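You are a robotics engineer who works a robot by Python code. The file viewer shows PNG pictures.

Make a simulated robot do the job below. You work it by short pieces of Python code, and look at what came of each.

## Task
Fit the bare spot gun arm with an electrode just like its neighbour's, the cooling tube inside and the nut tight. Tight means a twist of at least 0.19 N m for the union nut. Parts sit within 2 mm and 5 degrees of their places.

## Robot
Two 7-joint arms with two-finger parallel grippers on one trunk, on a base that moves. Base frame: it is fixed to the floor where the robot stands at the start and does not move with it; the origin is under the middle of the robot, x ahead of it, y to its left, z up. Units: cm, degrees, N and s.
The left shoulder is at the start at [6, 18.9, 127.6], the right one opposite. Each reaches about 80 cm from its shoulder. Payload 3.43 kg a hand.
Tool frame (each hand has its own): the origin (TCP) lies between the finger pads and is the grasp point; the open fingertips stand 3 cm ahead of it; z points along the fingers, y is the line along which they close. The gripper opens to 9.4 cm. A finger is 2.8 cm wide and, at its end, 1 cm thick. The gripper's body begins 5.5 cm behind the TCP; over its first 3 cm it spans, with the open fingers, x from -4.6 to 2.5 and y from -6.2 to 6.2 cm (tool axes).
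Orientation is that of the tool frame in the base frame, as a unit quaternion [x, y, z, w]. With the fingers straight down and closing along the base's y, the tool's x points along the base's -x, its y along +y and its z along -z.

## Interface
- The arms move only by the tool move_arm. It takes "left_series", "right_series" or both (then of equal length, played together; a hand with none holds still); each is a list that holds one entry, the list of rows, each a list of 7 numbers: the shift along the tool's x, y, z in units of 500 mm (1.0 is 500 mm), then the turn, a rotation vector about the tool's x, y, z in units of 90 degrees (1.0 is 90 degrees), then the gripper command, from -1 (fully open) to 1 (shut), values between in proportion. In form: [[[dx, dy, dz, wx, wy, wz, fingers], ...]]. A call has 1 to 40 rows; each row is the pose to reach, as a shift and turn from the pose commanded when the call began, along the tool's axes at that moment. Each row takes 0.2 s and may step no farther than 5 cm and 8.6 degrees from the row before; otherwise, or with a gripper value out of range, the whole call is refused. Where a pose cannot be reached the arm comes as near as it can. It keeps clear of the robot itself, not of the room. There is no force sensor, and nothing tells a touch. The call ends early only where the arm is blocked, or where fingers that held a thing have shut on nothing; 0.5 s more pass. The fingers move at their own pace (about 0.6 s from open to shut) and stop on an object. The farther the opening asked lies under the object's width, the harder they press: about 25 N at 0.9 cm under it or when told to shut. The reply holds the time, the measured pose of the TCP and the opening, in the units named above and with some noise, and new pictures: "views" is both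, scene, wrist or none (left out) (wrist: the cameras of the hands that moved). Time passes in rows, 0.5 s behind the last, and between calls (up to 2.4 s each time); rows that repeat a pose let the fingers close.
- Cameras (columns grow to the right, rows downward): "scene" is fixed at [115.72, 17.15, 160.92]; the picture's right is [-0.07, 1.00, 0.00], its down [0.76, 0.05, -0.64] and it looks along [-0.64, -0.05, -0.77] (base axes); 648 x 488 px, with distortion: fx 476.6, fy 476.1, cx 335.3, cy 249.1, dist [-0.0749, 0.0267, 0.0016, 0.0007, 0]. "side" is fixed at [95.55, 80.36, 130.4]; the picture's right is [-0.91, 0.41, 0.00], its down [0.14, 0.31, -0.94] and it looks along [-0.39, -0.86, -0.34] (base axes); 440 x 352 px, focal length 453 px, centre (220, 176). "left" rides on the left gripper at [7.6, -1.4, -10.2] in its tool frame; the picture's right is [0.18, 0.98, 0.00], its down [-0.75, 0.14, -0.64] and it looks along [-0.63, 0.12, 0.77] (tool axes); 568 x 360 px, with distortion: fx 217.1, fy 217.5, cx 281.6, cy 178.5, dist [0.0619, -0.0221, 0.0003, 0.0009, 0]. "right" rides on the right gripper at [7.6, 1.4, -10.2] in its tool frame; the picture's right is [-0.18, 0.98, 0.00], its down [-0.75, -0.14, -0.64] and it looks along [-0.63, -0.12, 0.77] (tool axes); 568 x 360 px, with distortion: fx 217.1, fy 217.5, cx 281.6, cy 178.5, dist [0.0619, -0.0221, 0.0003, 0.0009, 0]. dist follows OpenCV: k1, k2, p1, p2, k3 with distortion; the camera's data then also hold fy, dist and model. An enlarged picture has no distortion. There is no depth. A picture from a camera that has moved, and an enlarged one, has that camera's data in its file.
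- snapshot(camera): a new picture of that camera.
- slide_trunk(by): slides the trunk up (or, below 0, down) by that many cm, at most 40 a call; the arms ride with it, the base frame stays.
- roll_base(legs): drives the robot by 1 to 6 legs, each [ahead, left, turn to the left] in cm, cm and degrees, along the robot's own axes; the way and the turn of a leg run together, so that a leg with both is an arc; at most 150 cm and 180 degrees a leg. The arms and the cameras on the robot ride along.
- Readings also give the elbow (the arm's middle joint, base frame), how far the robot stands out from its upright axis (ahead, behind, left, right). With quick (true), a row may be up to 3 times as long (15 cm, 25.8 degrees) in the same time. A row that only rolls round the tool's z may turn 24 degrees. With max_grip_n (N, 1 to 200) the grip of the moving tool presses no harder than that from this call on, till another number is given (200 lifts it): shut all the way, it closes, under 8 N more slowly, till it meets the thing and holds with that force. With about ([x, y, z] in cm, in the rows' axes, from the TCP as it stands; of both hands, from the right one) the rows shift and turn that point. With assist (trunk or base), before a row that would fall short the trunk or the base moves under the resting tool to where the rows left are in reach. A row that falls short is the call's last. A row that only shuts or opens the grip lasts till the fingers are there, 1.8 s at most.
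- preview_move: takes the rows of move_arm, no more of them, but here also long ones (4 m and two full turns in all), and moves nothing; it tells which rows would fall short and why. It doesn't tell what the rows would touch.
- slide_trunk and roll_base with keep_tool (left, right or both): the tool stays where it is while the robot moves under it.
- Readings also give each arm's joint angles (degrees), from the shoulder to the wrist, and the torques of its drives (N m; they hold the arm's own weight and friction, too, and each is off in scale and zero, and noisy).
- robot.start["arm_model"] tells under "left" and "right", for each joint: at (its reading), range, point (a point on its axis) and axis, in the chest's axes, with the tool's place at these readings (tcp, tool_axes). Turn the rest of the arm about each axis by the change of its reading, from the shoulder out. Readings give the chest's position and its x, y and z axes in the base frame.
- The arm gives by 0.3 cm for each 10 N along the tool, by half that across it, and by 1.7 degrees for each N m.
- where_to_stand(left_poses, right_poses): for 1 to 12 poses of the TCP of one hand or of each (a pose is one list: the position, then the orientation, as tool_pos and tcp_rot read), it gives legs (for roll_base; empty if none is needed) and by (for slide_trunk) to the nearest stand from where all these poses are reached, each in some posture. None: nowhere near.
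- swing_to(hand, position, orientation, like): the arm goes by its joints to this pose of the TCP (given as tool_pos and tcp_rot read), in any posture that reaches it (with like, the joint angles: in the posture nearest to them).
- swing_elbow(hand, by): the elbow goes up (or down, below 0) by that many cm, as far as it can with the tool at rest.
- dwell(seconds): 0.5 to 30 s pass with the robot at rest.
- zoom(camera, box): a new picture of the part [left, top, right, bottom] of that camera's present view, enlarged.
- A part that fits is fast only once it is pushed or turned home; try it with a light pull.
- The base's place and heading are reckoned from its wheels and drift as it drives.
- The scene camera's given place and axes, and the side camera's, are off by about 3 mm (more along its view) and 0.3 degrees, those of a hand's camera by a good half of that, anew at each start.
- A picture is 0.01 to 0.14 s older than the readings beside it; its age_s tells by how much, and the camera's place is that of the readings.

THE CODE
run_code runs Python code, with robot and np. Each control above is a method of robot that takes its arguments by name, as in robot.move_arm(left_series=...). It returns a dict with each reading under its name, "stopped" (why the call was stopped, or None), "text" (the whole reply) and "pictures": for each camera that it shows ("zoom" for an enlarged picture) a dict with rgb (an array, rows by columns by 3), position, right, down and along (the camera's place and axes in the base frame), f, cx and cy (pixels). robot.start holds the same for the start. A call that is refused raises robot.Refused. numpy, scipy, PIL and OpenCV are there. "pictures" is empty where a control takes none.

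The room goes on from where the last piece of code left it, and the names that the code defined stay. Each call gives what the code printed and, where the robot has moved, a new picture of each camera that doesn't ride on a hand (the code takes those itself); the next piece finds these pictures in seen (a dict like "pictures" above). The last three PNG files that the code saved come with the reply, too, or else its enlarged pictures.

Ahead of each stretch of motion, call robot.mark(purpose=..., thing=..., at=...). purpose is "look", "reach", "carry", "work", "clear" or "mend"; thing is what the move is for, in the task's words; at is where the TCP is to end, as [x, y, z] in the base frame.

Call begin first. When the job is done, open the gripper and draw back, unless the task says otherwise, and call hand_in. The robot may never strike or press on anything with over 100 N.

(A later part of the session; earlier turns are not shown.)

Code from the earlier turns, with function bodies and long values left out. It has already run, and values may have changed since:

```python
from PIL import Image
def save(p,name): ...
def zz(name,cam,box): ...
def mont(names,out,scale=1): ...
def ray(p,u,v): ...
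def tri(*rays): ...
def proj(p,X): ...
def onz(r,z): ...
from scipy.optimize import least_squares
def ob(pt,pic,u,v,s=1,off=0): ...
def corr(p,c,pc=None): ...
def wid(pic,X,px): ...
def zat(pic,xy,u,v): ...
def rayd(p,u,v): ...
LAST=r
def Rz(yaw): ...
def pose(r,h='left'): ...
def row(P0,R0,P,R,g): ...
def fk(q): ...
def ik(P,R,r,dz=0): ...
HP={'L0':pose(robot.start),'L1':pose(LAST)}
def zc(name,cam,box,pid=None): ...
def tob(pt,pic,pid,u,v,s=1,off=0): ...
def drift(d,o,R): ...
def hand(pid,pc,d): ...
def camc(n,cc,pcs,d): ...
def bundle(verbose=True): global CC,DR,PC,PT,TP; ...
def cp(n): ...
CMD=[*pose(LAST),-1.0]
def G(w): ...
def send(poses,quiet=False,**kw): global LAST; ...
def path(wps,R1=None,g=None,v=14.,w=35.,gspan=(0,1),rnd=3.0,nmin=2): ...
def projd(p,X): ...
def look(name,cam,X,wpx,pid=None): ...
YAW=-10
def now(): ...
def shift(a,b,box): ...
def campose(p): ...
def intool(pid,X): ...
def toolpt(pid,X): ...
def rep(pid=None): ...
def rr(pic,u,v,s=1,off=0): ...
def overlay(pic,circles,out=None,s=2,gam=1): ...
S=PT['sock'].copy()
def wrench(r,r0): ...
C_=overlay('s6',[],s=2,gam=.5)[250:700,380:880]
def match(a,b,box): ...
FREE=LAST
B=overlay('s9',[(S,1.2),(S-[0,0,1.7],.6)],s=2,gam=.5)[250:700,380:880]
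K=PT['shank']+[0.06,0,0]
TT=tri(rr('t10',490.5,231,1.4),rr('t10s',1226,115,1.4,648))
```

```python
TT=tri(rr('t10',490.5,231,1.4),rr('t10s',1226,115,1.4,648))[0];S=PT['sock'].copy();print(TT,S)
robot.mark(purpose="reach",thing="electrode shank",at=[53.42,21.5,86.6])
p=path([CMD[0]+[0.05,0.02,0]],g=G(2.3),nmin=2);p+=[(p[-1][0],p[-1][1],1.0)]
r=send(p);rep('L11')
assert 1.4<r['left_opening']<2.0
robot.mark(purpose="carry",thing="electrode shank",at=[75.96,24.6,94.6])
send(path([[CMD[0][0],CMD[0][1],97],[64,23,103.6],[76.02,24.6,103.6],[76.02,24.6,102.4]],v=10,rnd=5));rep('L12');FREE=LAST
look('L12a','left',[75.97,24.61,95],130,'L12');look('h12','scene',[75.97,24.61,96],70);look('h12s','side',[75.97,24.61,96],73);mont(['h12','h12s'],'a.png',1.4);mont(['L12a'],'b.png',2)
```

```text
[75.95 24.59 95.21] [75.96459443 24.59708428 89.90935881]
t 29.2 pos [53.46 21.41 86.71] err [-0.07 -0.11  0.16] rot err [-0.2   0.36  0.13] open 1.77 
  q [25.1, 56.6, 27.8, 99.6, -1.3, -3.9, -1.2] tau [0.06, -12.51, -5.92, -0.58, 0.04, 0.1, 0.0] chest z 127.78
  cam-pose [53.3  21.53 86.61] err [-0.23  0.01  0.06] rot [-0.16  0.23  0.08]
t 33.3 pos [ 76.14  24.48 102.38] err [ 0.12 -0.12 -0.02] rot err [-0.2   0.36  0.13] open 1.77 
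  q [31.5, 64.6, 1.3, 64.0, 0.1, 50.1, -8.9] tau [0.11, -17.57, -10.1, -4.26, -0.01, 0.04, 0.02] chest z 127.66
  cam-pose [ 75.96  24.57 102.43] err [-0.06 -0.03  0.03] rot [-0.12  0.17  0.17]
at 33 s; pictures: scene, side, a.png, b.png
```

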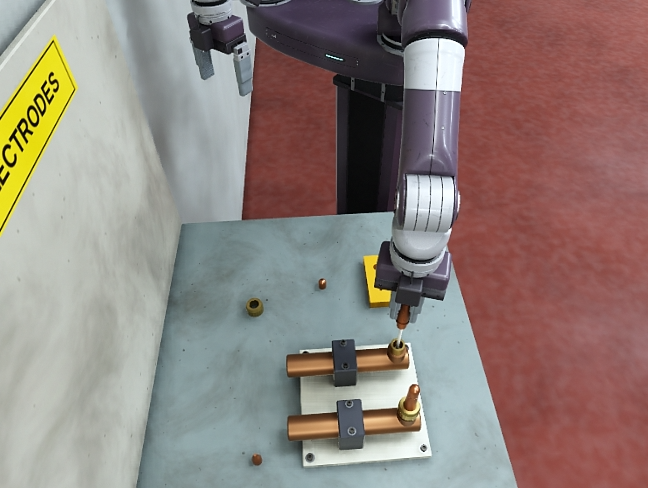

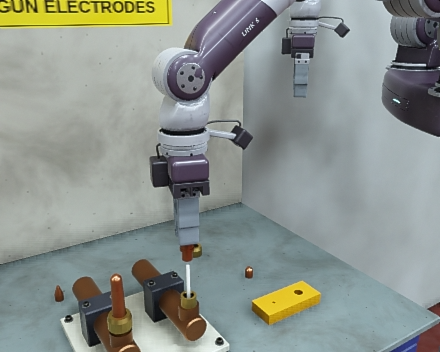

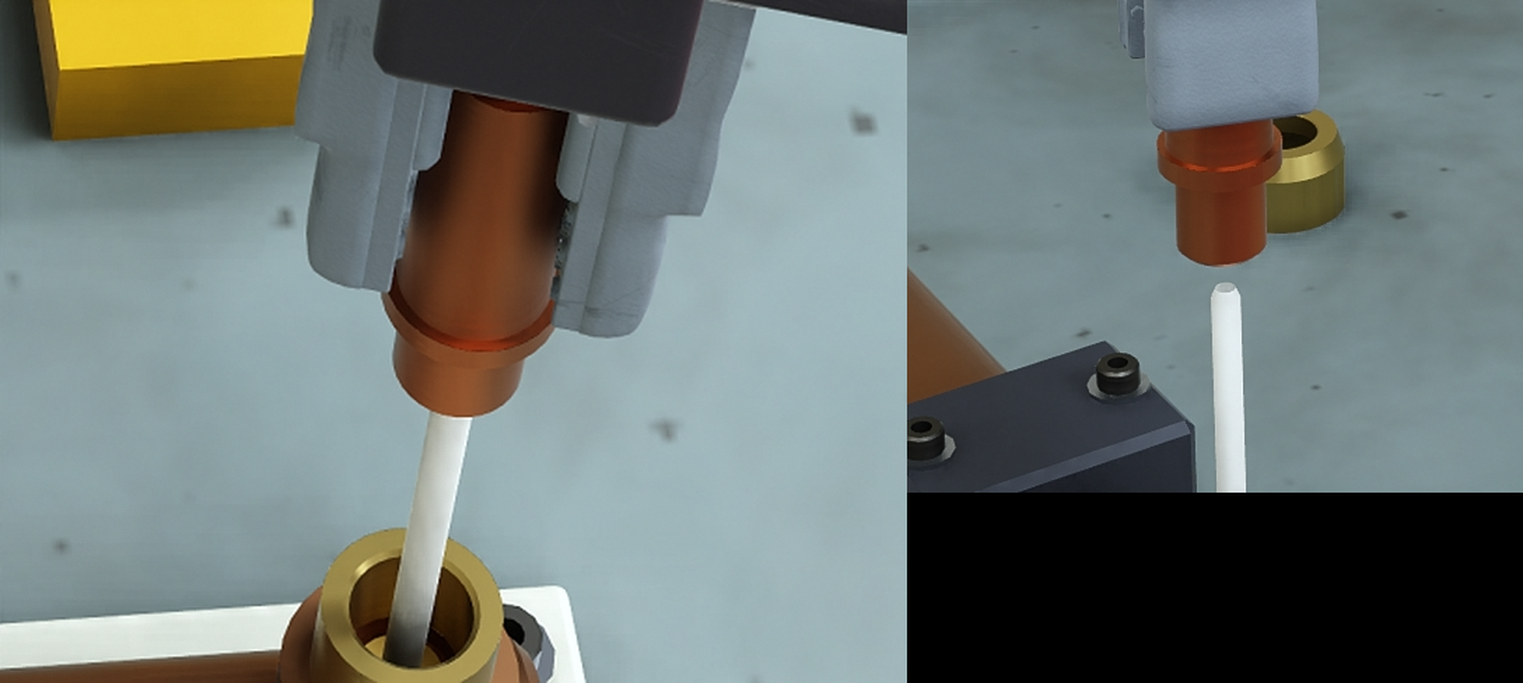

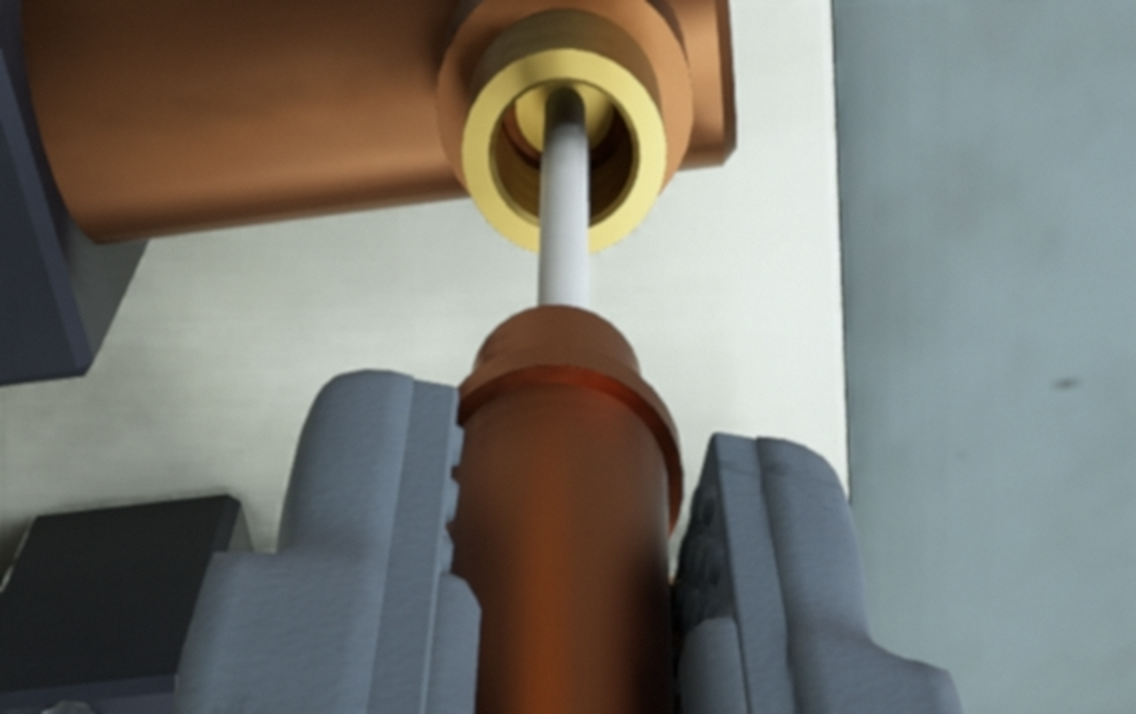

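```python
ob('sock','L12a',564,151,2);bundle(False);print(PC['L12'].round(2))
TT=tri(rr('t10',490.5,231,1.4),rr('t10s',1226,115,1.4,648))[0];S=PT['sock'].copy();print(TT,S)
def circ(rays,c0,r0):
    def f(x):
        out=[]
        for o,d in rays:
            a=np.linspace(0,2*np.pi,720);X=x[:3]+x[3]*np.c_[np.cos(a),np.sin(a),0*a]-o
            dist=np.linalg.norm(X-np.outer(X@d,d),axis=1).min()
            out.append(dist*np.sign(np.linalg.norm(onz((o,d),x[2])[:2]-x[:2])-x[3]))
        return out
    g=lambda x:[np.linalg.norm(onz(r_,x[2])[:2]-x[:2])-x[3] for r_ in rays]
    s=least_squares(g,np.r_[c0,r0]);return s.x.round(3),np.abs(s.fun).max().round(3)
bot=[rr('h12',*p,1.4) for p in [(393.5,360),(412,401),(460,417),(503,404),(522,366)]]+[rr('h12s',*p,1.4,648) for p in [(1177,241),(1222,265),(1266.5,241)]]+[rr('L12a',*p,2) for p in [(558,305),(500,326),(618,331)]]
print('bottom',circ(bot,[76,24.6,96.3],.8))
fl=[rr('h12s',*p,1.4,648) for p in [(1157.5,142),(1220,175),(1282,142)]]+[rr('h12',*p,1.4) for p in [(472,351),(410,327),(535,335)]]
print('flange top',circ(fl,[76,24.6,98],1.1))
cs=[([TT[0],TT[1],96.25],.8),([TT[0],TT[1],98.15],1.1),(TT,.16),(S,1.2)]
A=overlay('h12',cs)[100:700,400:1000];B=overlay('h12s',cs)[0:600,200:700];C2=overlay('L12a',cs)[0:600,350:800]
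Image.fromarray(np.concatenate([A,B,C2],1)).save('a.png')
look('L12b','left',HP['L12'][0],150,'L12');mont(['L12b'],'b.png',2)
```

```text
[ 0.02 -0.01  0.01 -0.01 -0.03 -0.  ]
[75.95 24.59 95.21] [75.95595588 24.60041021 89.91192197]
bottom (array([76.01 , 24.555, 96.123,  0.779]), np.float64(0.039))
flange top (array([75.943, 24.525, 98.05 ,  1.088]), np.float64(0.023))
at 33 s; pictures: a.png, b.png
```

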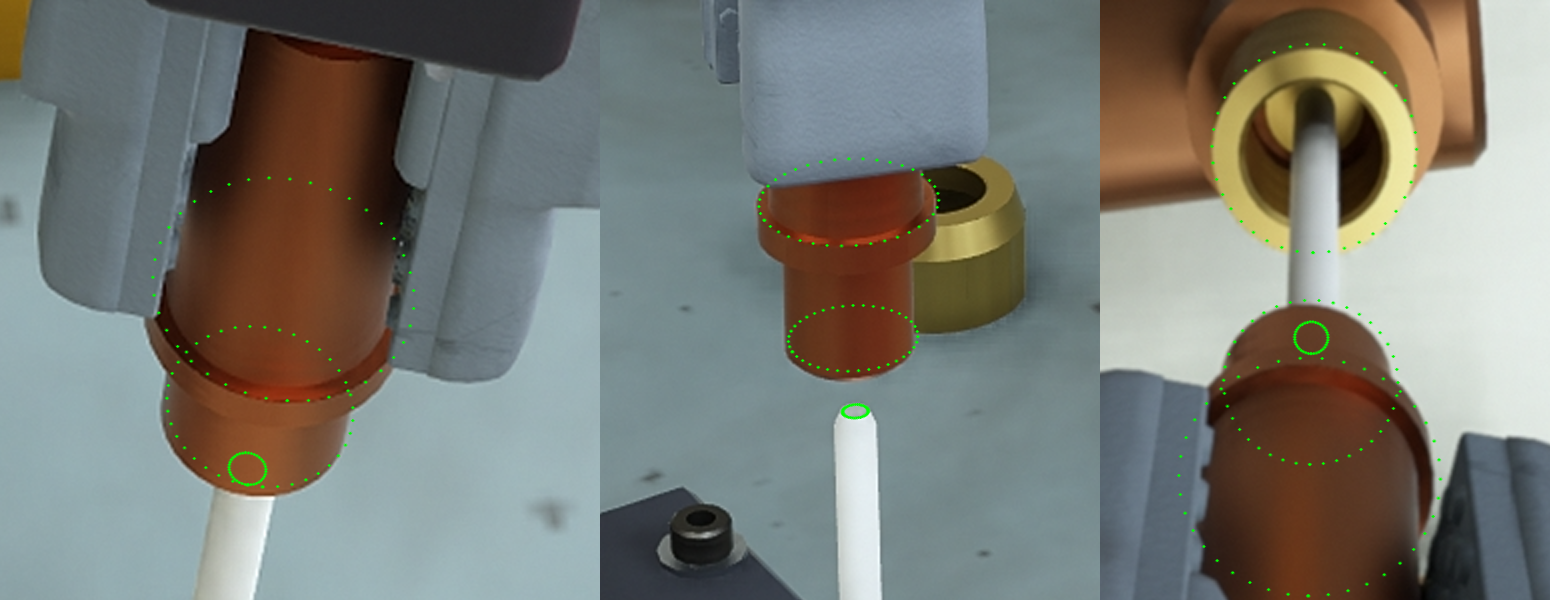

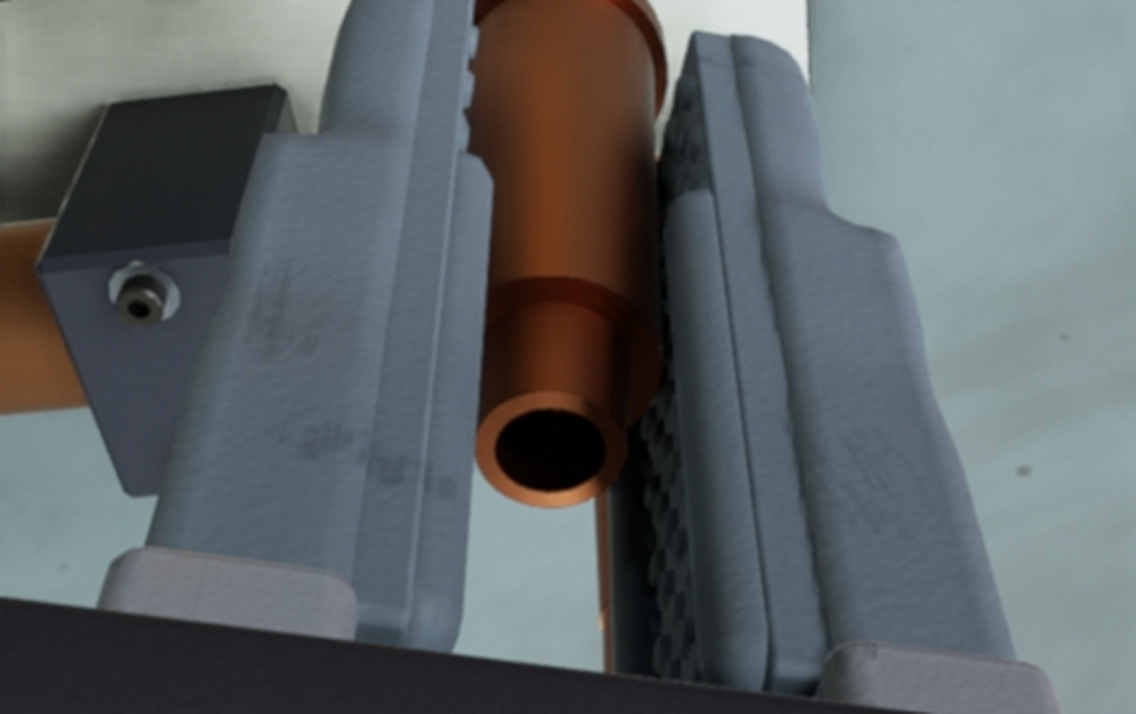

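```python
print('top',onz(rr('L12b',551,450,2),103.9))
robot.mark(purpose="carry",thing="electrode shank",at=[75.96,24.6,94.6])
send(path([[76.01,24.64,100.5]],v=2.5));P,R=rep();w=wrench(LAST,FREE)
if P[2]-CMD[0][2]<.35 and w[2]<6:
    send(path([[76.01,24.64,96.5]],v=4));P,R=rep('L13');w=wrench(LAST,FREE)
look('L13a','left',[75.97,24.61,91],130,'L13');look('h13','scene',[75.97,24.61,92],70);look('h13s','side',[75.97,24.61,92.5],73)
dz=P[2]-102.43
cs=[([S[0],S[1],96.15+dz],.78),([S[0],S[1],98.05+dz],1.1),(S,1.2)]
A=overlay('h13',cs)[200:850,400:1000];B=overlay('h13s',cs)[50:700,200:700];C2=overlay('L13a',cs)[0:650,350:800]
Image.fromarray(np.concatenate([A,B,C2],1)).save('a.png')
```

```text
top [ 75.91034471  24.55086936 103.9       ]
t 34.3 pos [ 76.01  24.63 100.52] err [ 0.   -0.01  0.02] rot err [-0.2   0.36  0.13] open 1.77 
  q [31.5, 66.4, 2.0, 63.2, 0.1, 48.5, -9.0] tau [0.17, -16.76, -10.02, -4.78, -0.02, 0.0, -0.02] chest z 127.66
  cam-pose [ 76.06  24.66 100.53] err [0.05 0.02 0.03] rot [-0.07  0.17  0.11]
  F on hand [-6.6 -0.1  2.4] M [ 0.04 -1.3   0.04]
t 36.0 pos [75.9  24.55 96.5 ] err [-0.11 -0.09  0.  ] rot err [-0.2   0.36  0.13] open 1.77 
  q [31.6, 71.8, 2.7, 59.5, 0.1, 46.0, -9.1] tau [0.02, -17.83, -10.14, -4.29, 0.01, 0.06, 0.03] chest z 127.66
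  cam-pose [75.97 24.53 96.54] err [-0.04 -0.11  0.04] rot [-0.07  0.16  0.09]
  F on hand [ 0.8  0.2 -0.6] M [-0.02  0.14 -0.01]
at 36 s; pictures: scene, side, a.png
```

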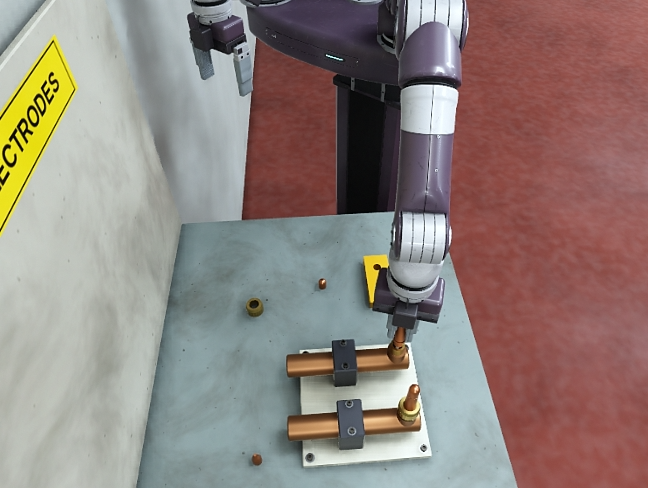

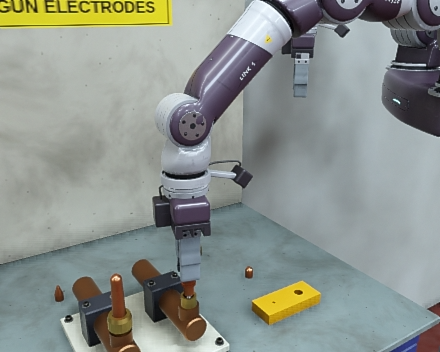

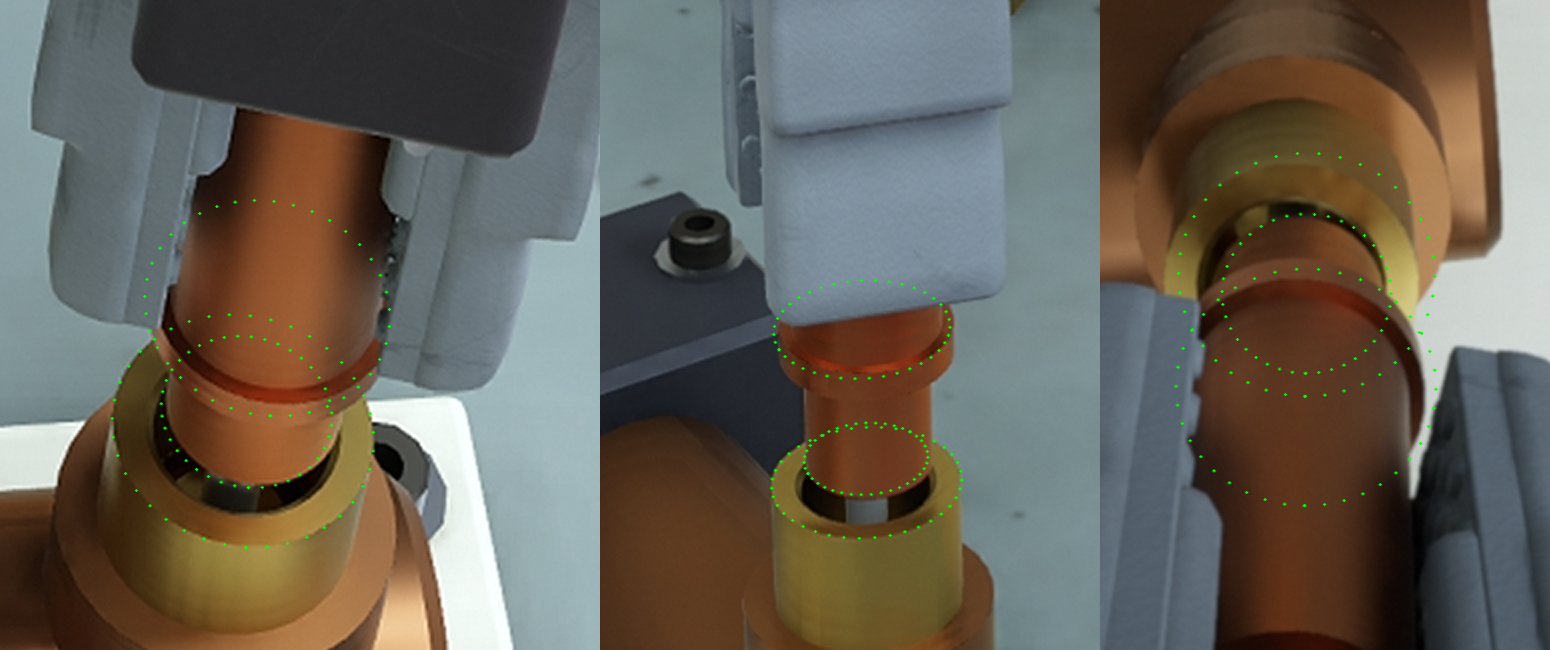

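```python
FREE=LAST
robot.mark(purpose="work",thing="electrode shank",at=[75.96,24.6,94.6])
send(path([[76.04,24.63,94.6]],v=2.2));P,R=rep();w=wrench(LAST,FREE)
look('h14s','side',[75.97,24.61,92.5],73)
if P[2]<95.0:
    p=path([[76.04,24.63,93.45]],v=2,nmin=3);p+=[p[-1]]
    send(p);P,R=rep('L15');w=wrench(LAST,FREE)
look('h15','scene',[75.97,24.61,92],70);look('h15s','side',[75.97,24.61,92.5],73);mont(['h15','h14s','h15s'],'a.png')
print(match('h14s','h15s',[175,120,310,230]))
```

```text
t 37.2 pos [75.97 24.63 94.64] err [-0.07  0.    0.04] rot err [-0.2   0.36  0.13] open 1.77 
  q [31.6, 74.5, 2.8, 57.5, 0.2, 45.2, -9.1] tau [0.27, -17.02, -10.15, -4.3, -0.12, 0.2, 0.06] chest z 127.65
  cam-pose [75.95 24.62 94.58] err [-0.09 -0.01 -0.02] rot [-0.16  0.16  0.13]
  F on hand [-4.5 -0.3  2.1] M [-0.14 -1.07 -0.03]
t 38.4 pos [76.05 24.64 94.26] err [0.01 0.01 0.81] rot err [-0.02 -0.23  0.24] open 1.82 
  q [31.6, 76.0, 2.5, 56.0, 0.1, 45.5, -9.0] tau [-0.24, -10.32, -4.49, -1.28, 0.04, -0.42, 0.08] chest z 127.7
  cam-pose [76.08 24.6  94.35] err [ 0.04 -0.03  0.9 ] rot [-0.02 -0.22  0.1 ]
  F on hand [ 2.9  0.5 14.4] M [-0.11  1.08 -0.05]
(np.float64(-1.5999289453029633), np.float64(12.489001005887985), np.float32(0.9780958))
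at 38 s; pictures: scene, side, a.png
```

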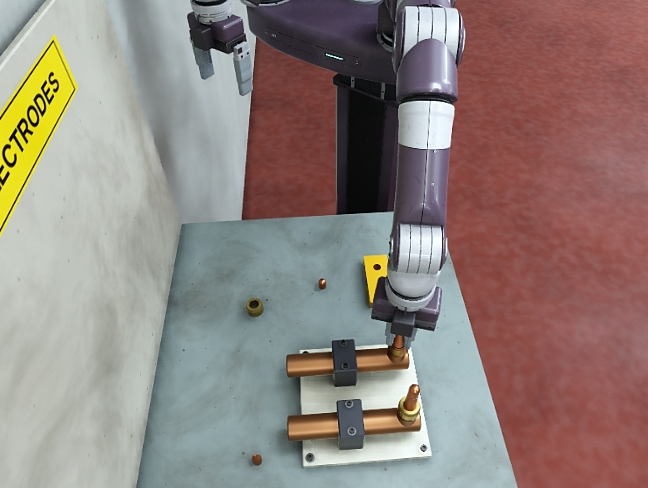

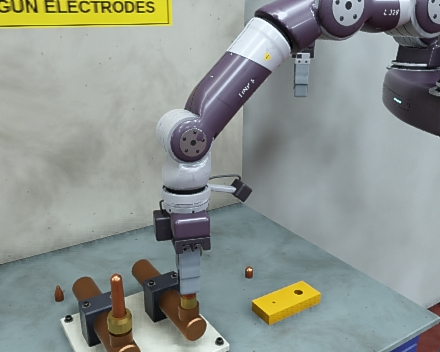

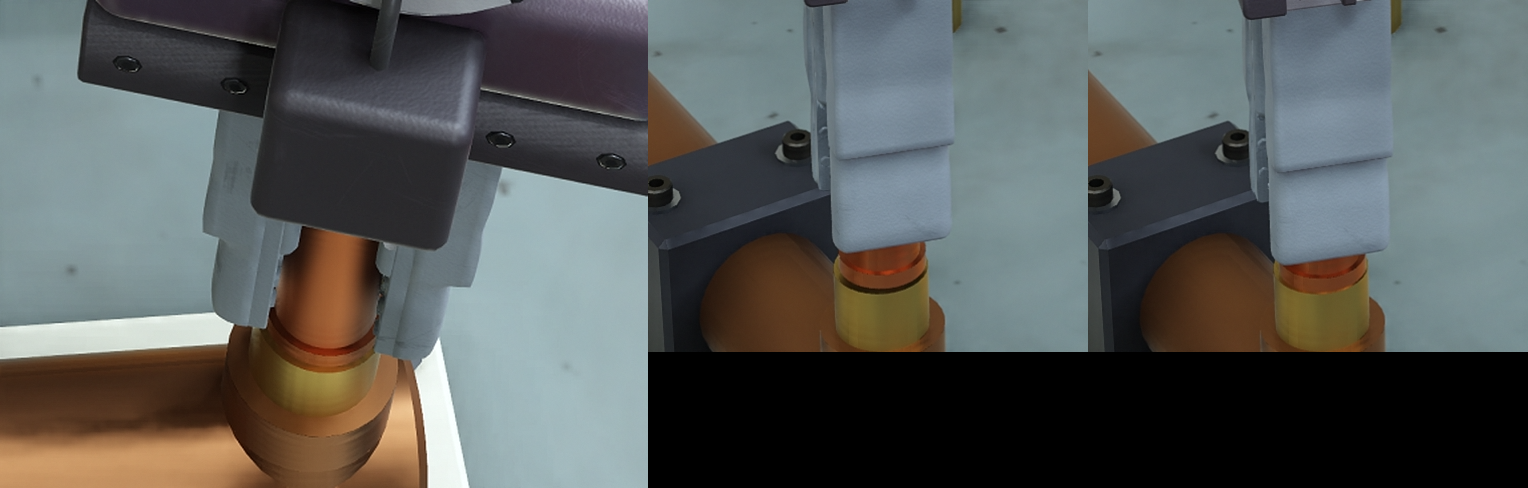

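```python
robot.mark(purpose="work",thing="electrode shank",at=[75.96,24.6,94.8])
send(path([[76.04,24.63,94.25]],v=3,nmin=2))
send(path([[76.04,24.63,94.8]],v=1,nmin=3),max_grip_n=3);rep();wrench(LAST,FREE)
look('h16','scene',[75.97,24.61,92],70);look('h16s','side',[75.97,24.61,92.5],73);mont(['h15s','h16s'],'a.png',1.7)
print(match('h15s','h16s',[175,120,310,230]))
```

```text
t 38.9 pos [76.06 24.64 94.25] err [0.02 0.01 0.  ] rot err [-0.11  0.01  0.13] open 1.77 
  q [31.6, 75.3, 2.8, 56.7, 0.1, 45.2, -9.0] tau [0.46, -16.87, -9.22, -3.91, 0.04, 0.17, 0.01] chest z 127.62
t 40.2 pos [75.97 24.6  94.82] err [-0.07 -0.03  0.02] rot err [-0.23  0.02  0.13] open 1.81 
  q [31.6, 74.2, 3.0, 57.6, 0.2, 45.2, -9.2] tau [0.38, -17.17, -9.44, -3.92, -0.12, 0.37, 0.05] chest z 127.6
  cam-pose [75.77 24.6  94.82] err [-0.27 -0.03  0.02] rot [-0.2   0.17  0.13]
  F on hand [-0.2 -0.6  0.8] M [-0.08 -0.35 -0.02]
(np.float64(1.1630799621343613), np.float64(-16.187019497156143), np.float32(0.9827738))
at 40 s; pictures: scene, side, a.png
```

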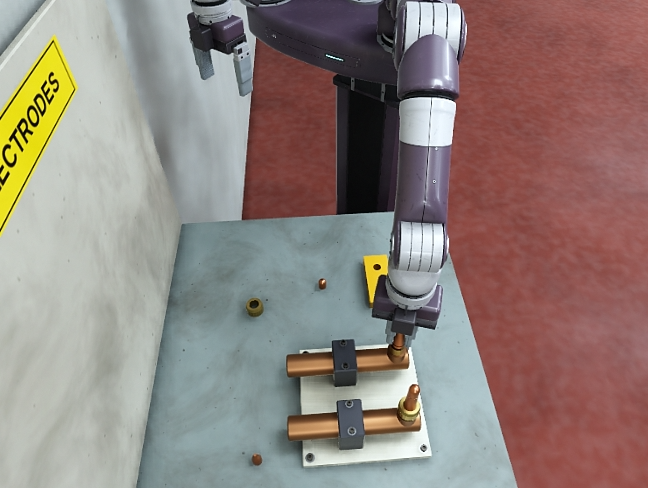

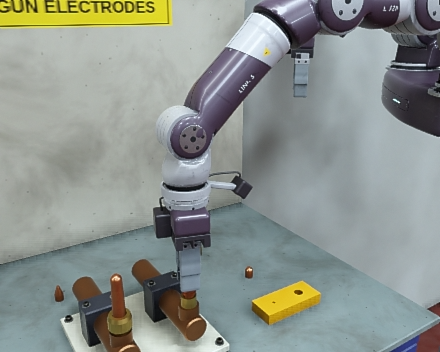

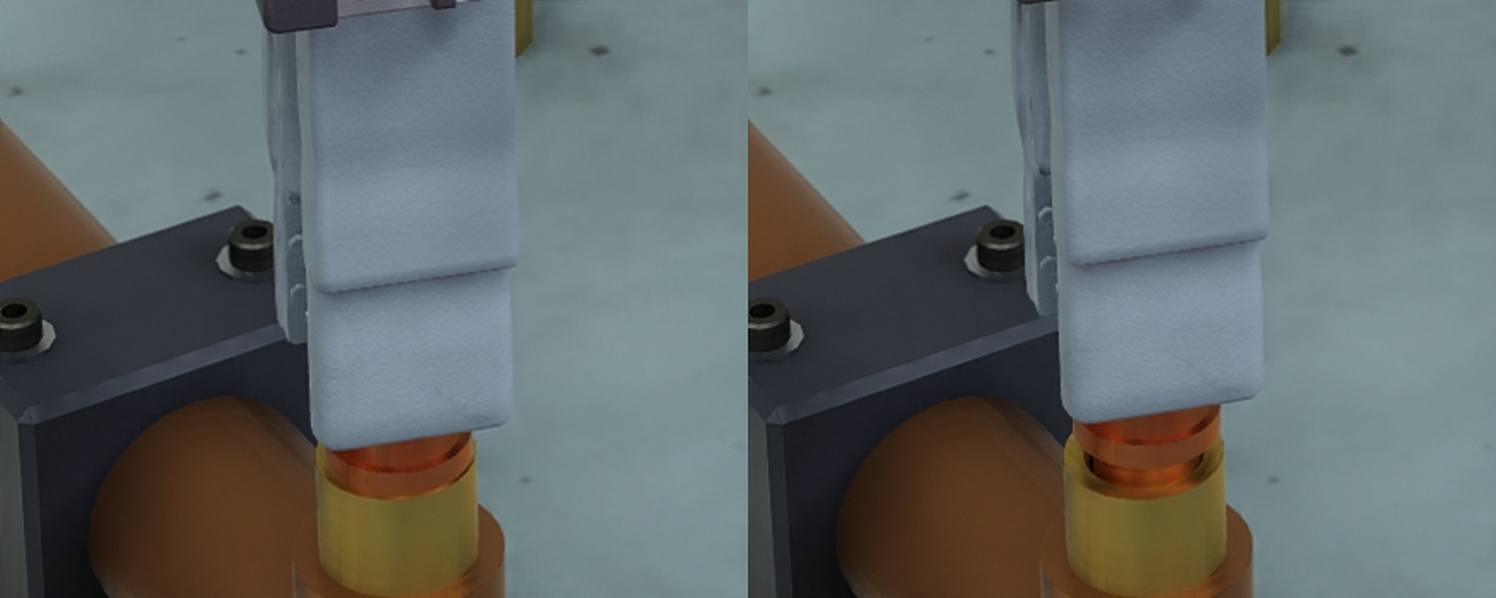

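```python
robot.mark(purpose="work",thing="electrode shank",at=[75.96,24.6,94.3])
send(path([[76.03,24.63,96.2]],v=2.5,nmin=2),max_grip_n=200);FREE=LAST
p=path([[76.03,24.63,92.8]],v=2.2);p+=[p[-1]]
send(p);P,R=rep();wrench(LAST,FREE)
look('h17','scene',[75.97,24.61,92],70);look('h17s','side',[75.97,24.61,92.5],73);mont(['h17','h15s','h17s'],'a.png')
print(match('h15s','h17s',[175,120,310,230]))
```

```text
t 41.1 pos [76.   24.62 96.27] err [-0.03 -0.01  0.07] rot err [-0.22  0.13  0.13] open 1.77 
  q [31.6, 71.8, 3.1, 59.3, 0.2, 45.9, -9.2] tau [0.39, -16.87, -9.99, -4.17, -0.08, 0.49, 0.02] chest z 127.6
t 43.2 pos [76.09 24.56 93.84] err [ 0.06 -0.07  1.04] rot err [-0.13 -0.22  0.13] open 1.82 
  q [31.6, 76.5, 2.9, 55.3, 0.2, 45.0, -9.1] tau [-0.23, -9.1, -4.09, -1.1, 0.11, -0.06, 0.04] chest z 127.78
  cam-pose [76.13 24.57 93.76] err [ 0.1  -0.06  0.96] rot [-0.16 -0.21  0.07]
  F on hand [ 3.2  1.2 15. ] M [ 0.03  1.22 -0.02]
(np.float64(0.7982569187879562), np.float64(21.557277500629425), np.float32(0.9810252))
at 43 s; pictures: scene, side, a.png
```

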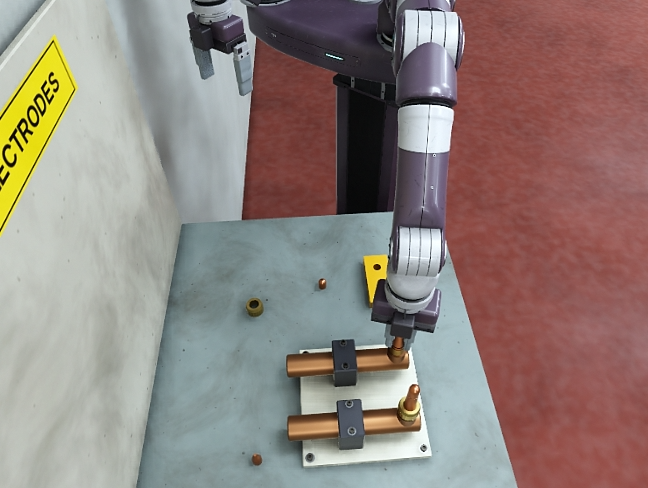

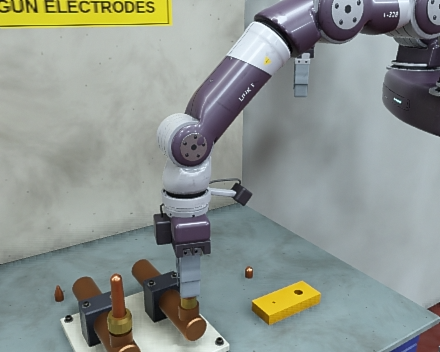

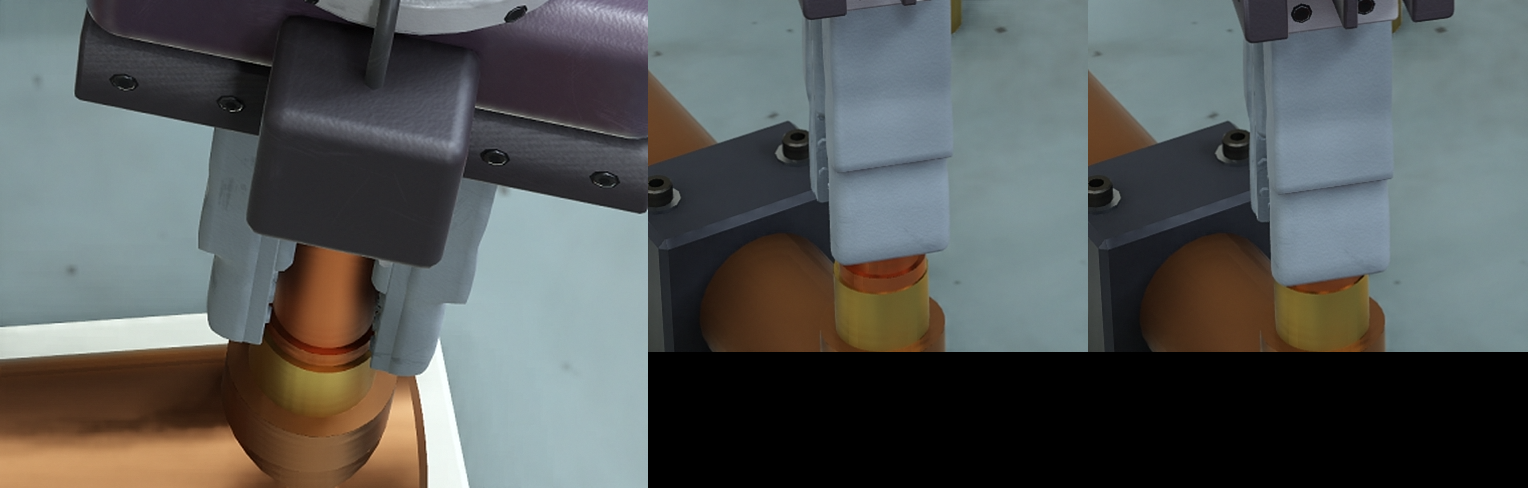

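```python
N=PT['nut'].copy();print(N)
robot.mark(purpose="clear",thing="electrode shank",at=[76.0,24.6,101])
send([(np.array([76.03,24.63,93.7]),CMD[1],1.0),(np.array([76.03,24.63,93.7]),CMD[1],G(4.0))],quiet=True)
robot.mark(purpose="reach",thing="union nut",at=[float(N[0]),float(N[1]),83.35])
p=path([[76.03,24.63,102.5],[N[0]+.07,N[1],98],[N[0]+.07,N[1],83.5]],Rz(YAW),G(5.6),v=11,gspan=(0,.3),rnd=3.3)
def yawed(p,y0,y1,a=0.,b=1.):
    n=len(p);out=[]
    for k,(P,_,g) in enumerate(p):
        t=np.clip(((k+1)/n-a)/(b-a),0,1);u=.5*t+.5*t*t*(3-2*t)
        out.append((P,Rz(y0+(y1-y0)*u),g))
    return out
p=yawed(p,-10,80,.22,.9);YAW=80
send(p);rep('L18')
look('L18a','left',[N[0],N[1],82],200,'L18');look('h18','scene',[N[0],N[1],85],80);look('h18s','side',[N[0],N[1],85],73);mont(['h18','h18s'],'a.png',1.4);mont(['L18a'],'b.png',2)
look('t18','scene',[75.97,24.61,92],70);look('t18s','side',[75.97,24.61,92.5],73);mont(['t18','t18s'],'c.png',1.4)
```

```text
[64.31937756 -2.85875714 82.13095871]
t 49.6 pos [64.43 -3.09 84.95] err [ 0.04 -0.23  1.45] rot err [ 0.2   1.36 -0.14] open 5.66 
  q [-1.6, 86.7, 6.1, 48.5, 0.9, 40.2, 113.3] tau [-1.58, -3.61, 0.03, 0.65, 0.5, -1.46, 0.11] chest z 127.71
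  cam-pose [64.31 -3.05 85.01] err [-0.08 -0.19  1.51] rot [ 0.31  1.56 -0.12]
at 50 s; pictures: scene, side, a.png, b.png, c.png
```

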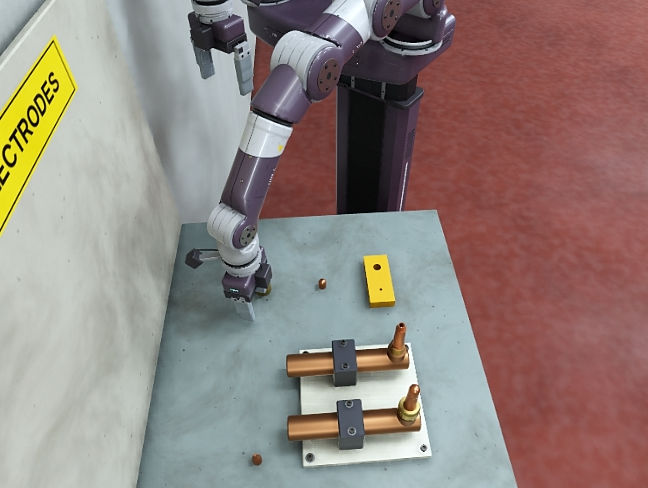

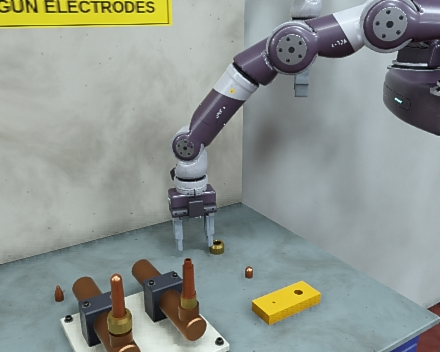

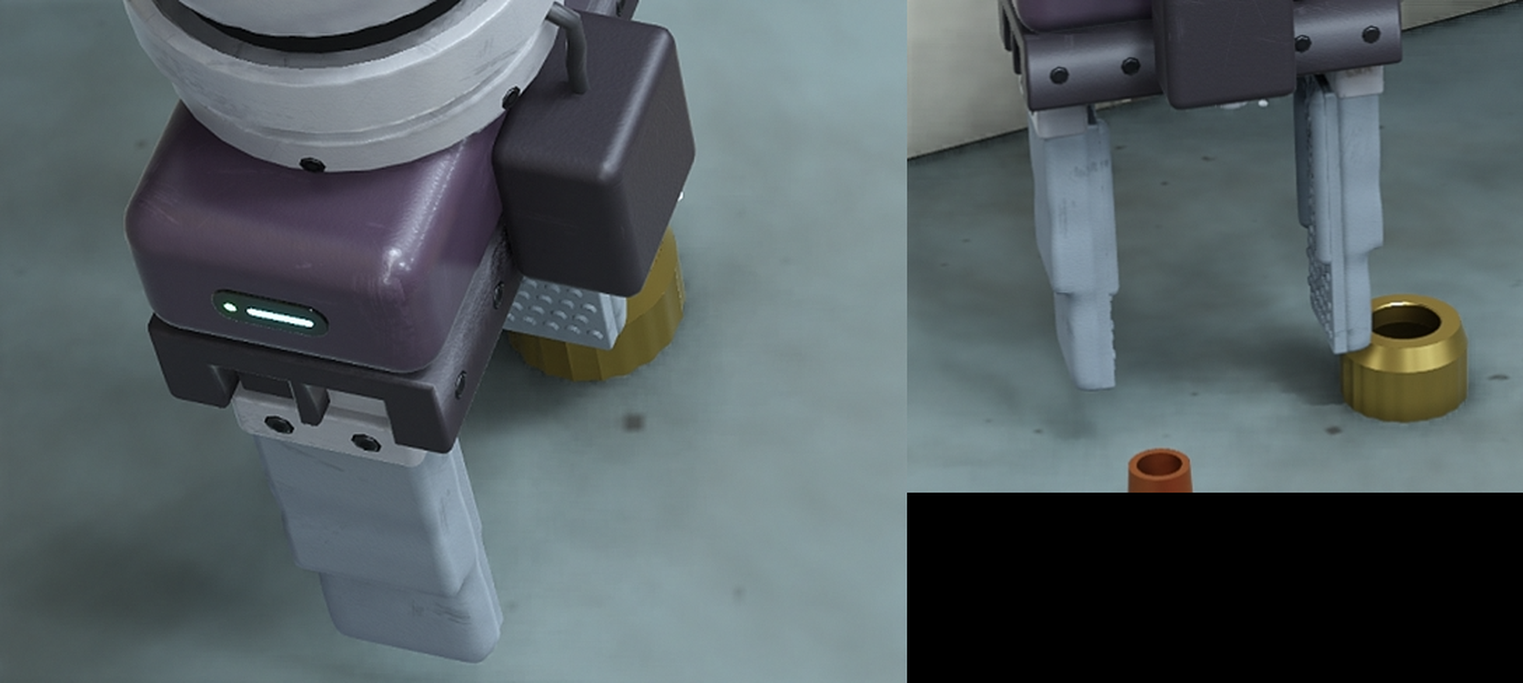

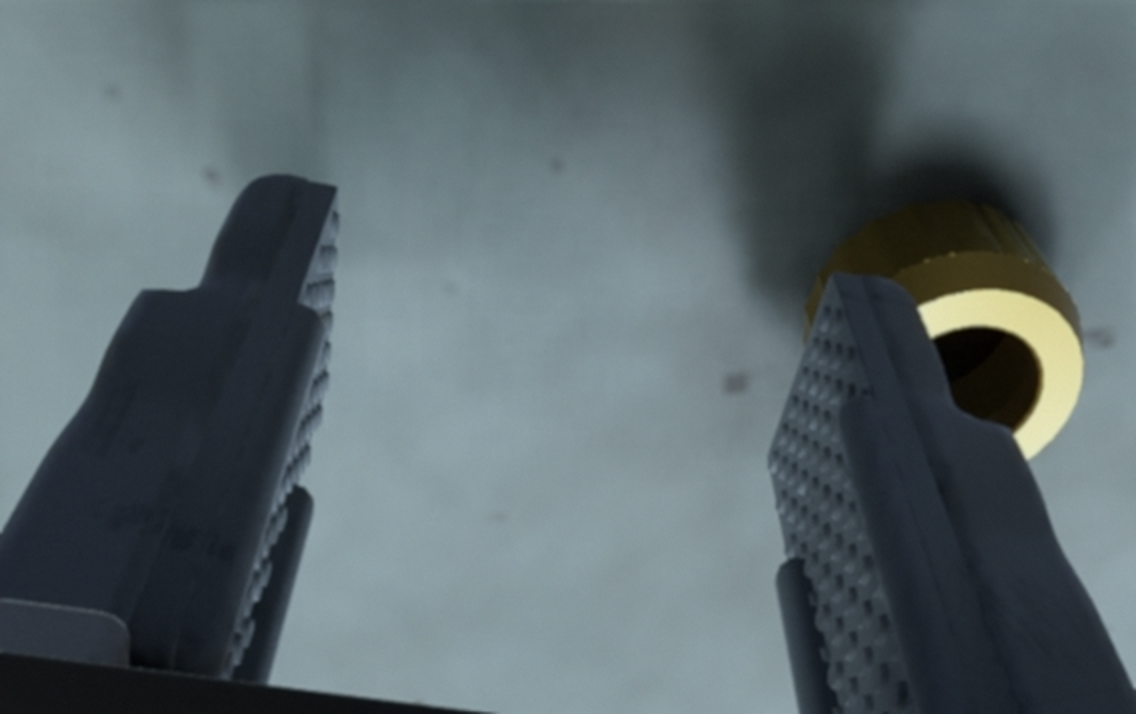

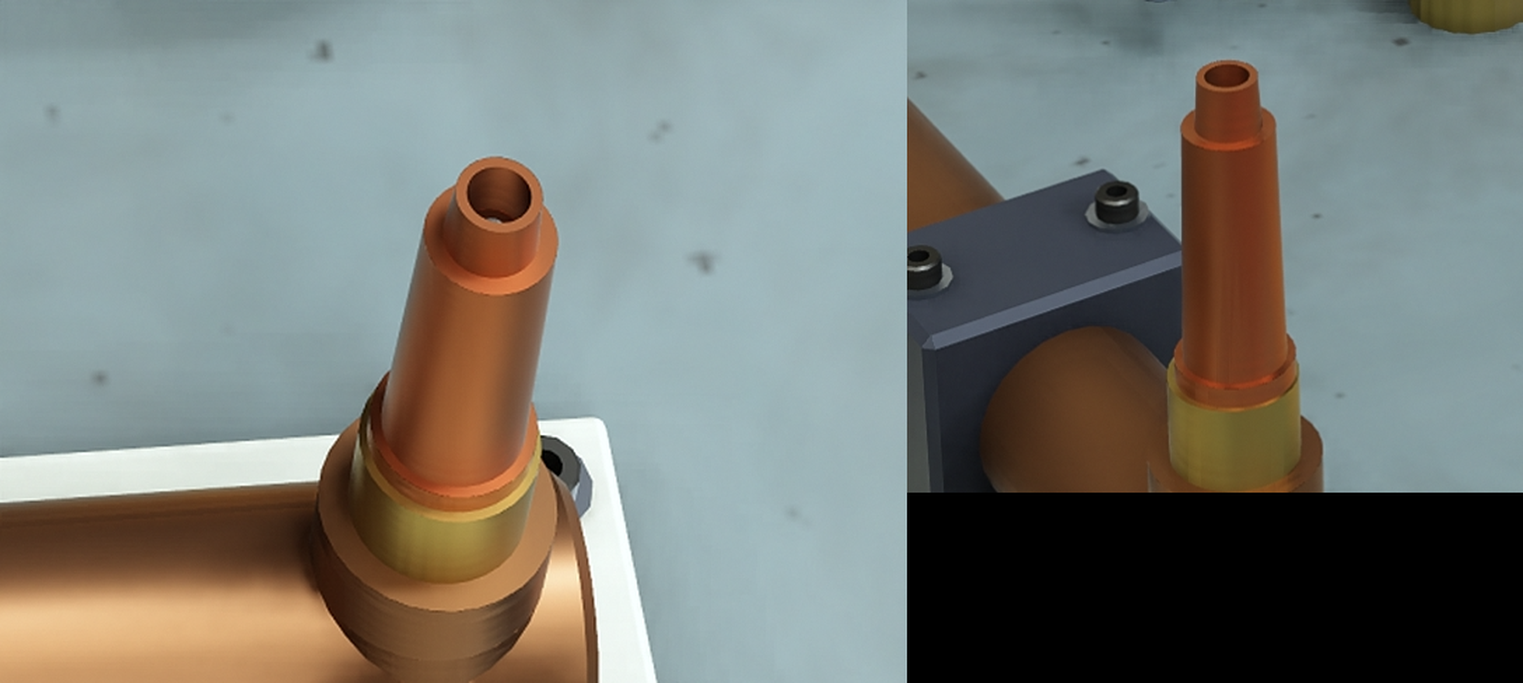

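```python
print(LAST['text'])
bt=[rr('h18s',*p,1.4,648) for p in [(1341,392),(1403,421),(1466,394)]]+[rr('h18',*p,1.4) for p in [(585,380),(545,372),(640,366),(680,320)]]+[rr('L18a',*p,2) for p in [(955,200),(870,222),(806,318)]]
print('bottom',circ(bt,[60,-3,80],1.7))
tp=[rr('h18s',*p,1.4,648) for p in [(1408,294),(1462,320),(1405,347)]]+[rr('L18a',*p,2) for p in [(990,289),(1083,370),(1030,458),(920,306),(1058,311)]]
print('top',circ(tp,[60,-3,82],1.5))
print('shank top',tri(rr('t18',499,194,1.4),rr('t18s',1227,76,1.4,648)))
look('capn','scene',PT['cap'],53);look('capns','side',PT['cap'],50)
A=overlay('capn',[([*PT['cap'][:2],80.02],.8)],s=1);B=overlay('capns',[([*PT['cap'][:2],80.02],.8)],s=1)
Image.fromarray(np.concatenate([A[60:412],B],1)).save('a.png')
```

```text
t: 49.6
left_tool_pos: [64.43, -3.09, 84.95]
left_tcp_rot: [-0.642, 0.767, 0.009, -0.008]
left_opening: 5.66
left_joint angles: [-1.6, 86.7, 6.1, 48.5, 0.9, 40.2, 113.3]
left_joint torques: [-1.58, -3.61, 0.03, 0.65, 0.5, -1.46, 0.11]
left_elbow: [48.89, 7.67, 124.41]
right_tool_pos: [34.35, -9.64, 115.59]
right_tcp_rot: [0.279, 0.96, -0.001, -0.001]
right_opening: 9.4
right_joint angles: [-26.7, 10.4, 17.3, 116.2, 0.0, 36.3, 26.7]
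right_joint torques: [-0.66, -8.55, -8.22, -3.74, 0.17, 0.12, 0.08]
right_elbow: [15.47, -7.68, 155.86]
left joints allow a turn about the tool's z of: [280.0, -50.0]
trunk travel left (down, up): [-84.8, 14.2]
robot x, y, heading: [7.42, 12.57, -32.3]
stands out: [63.5, 26.4, 26.5, 27.7]
chest position: [7.31, 12.8, 127.71]
chest axes: [[0.8442, -0.536, 0.0011], [0.536, 0.8442, -0.0001], [-0.0009, 0.0007, 1.0]]
bottom (array([59.229, -2.063, 80.026,  1.684]), np.float64(0.042))
top (array([59.184, -2.08 , 82.077,  1.486]), np.float64(0.019))
shank top (array([75.9 , 24.62, 96.  ]), array([0.01, 0.01]))
at 50 s; pictures: a.png
```

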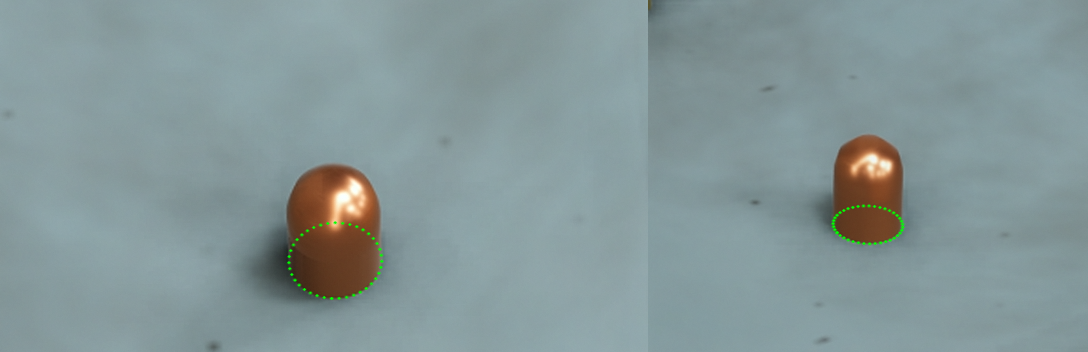

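```python
N=np.array([59.2,-2.07,82.1])
robot.mark(purpose="mend",thing="union nut",at=[59.2,-2.07,85.7])
send(path([[64.39,-2.86,87.6],[N[0]+.08,N[1],87.6],[N[0]+.08,N[1],85.7]],Rz(YAW),G(5.6),v=6,rnd=1.5));rep('L19')
look('L19a','left',[N[0],N[1],82],200,'L19');look('h19','scene',[N[0],N[1],85],80);look('h19s','side',[N[0],N[1],86],80);mont(['h19','h19s'],'a.png',1.4);overlay('L19a',[(N,1.5),(N-[0,0,2.08],1.7)],'b.png')
```

```text
t 52.4 pos [59.25 -2.06 85.78] err [-0.03  0.01  0.08] rot err [ 0.26  0.22 -0.14] open 5.65 
  q [-4.7, 72.5, 16.1, 66.1, -0.2, 25.4, 117.3] tau [0.05, -15.87, -8.13, -2.75, 0.01, -0.02, 0.01] chest z 127.64
  cam-pose [59.25 -2.27 85.72] err [-0.03 -0.2   0.02] rot [ 0.22  0.16 -0.05]
at 52 s; pictures: scene, side, a.png, b.png
```

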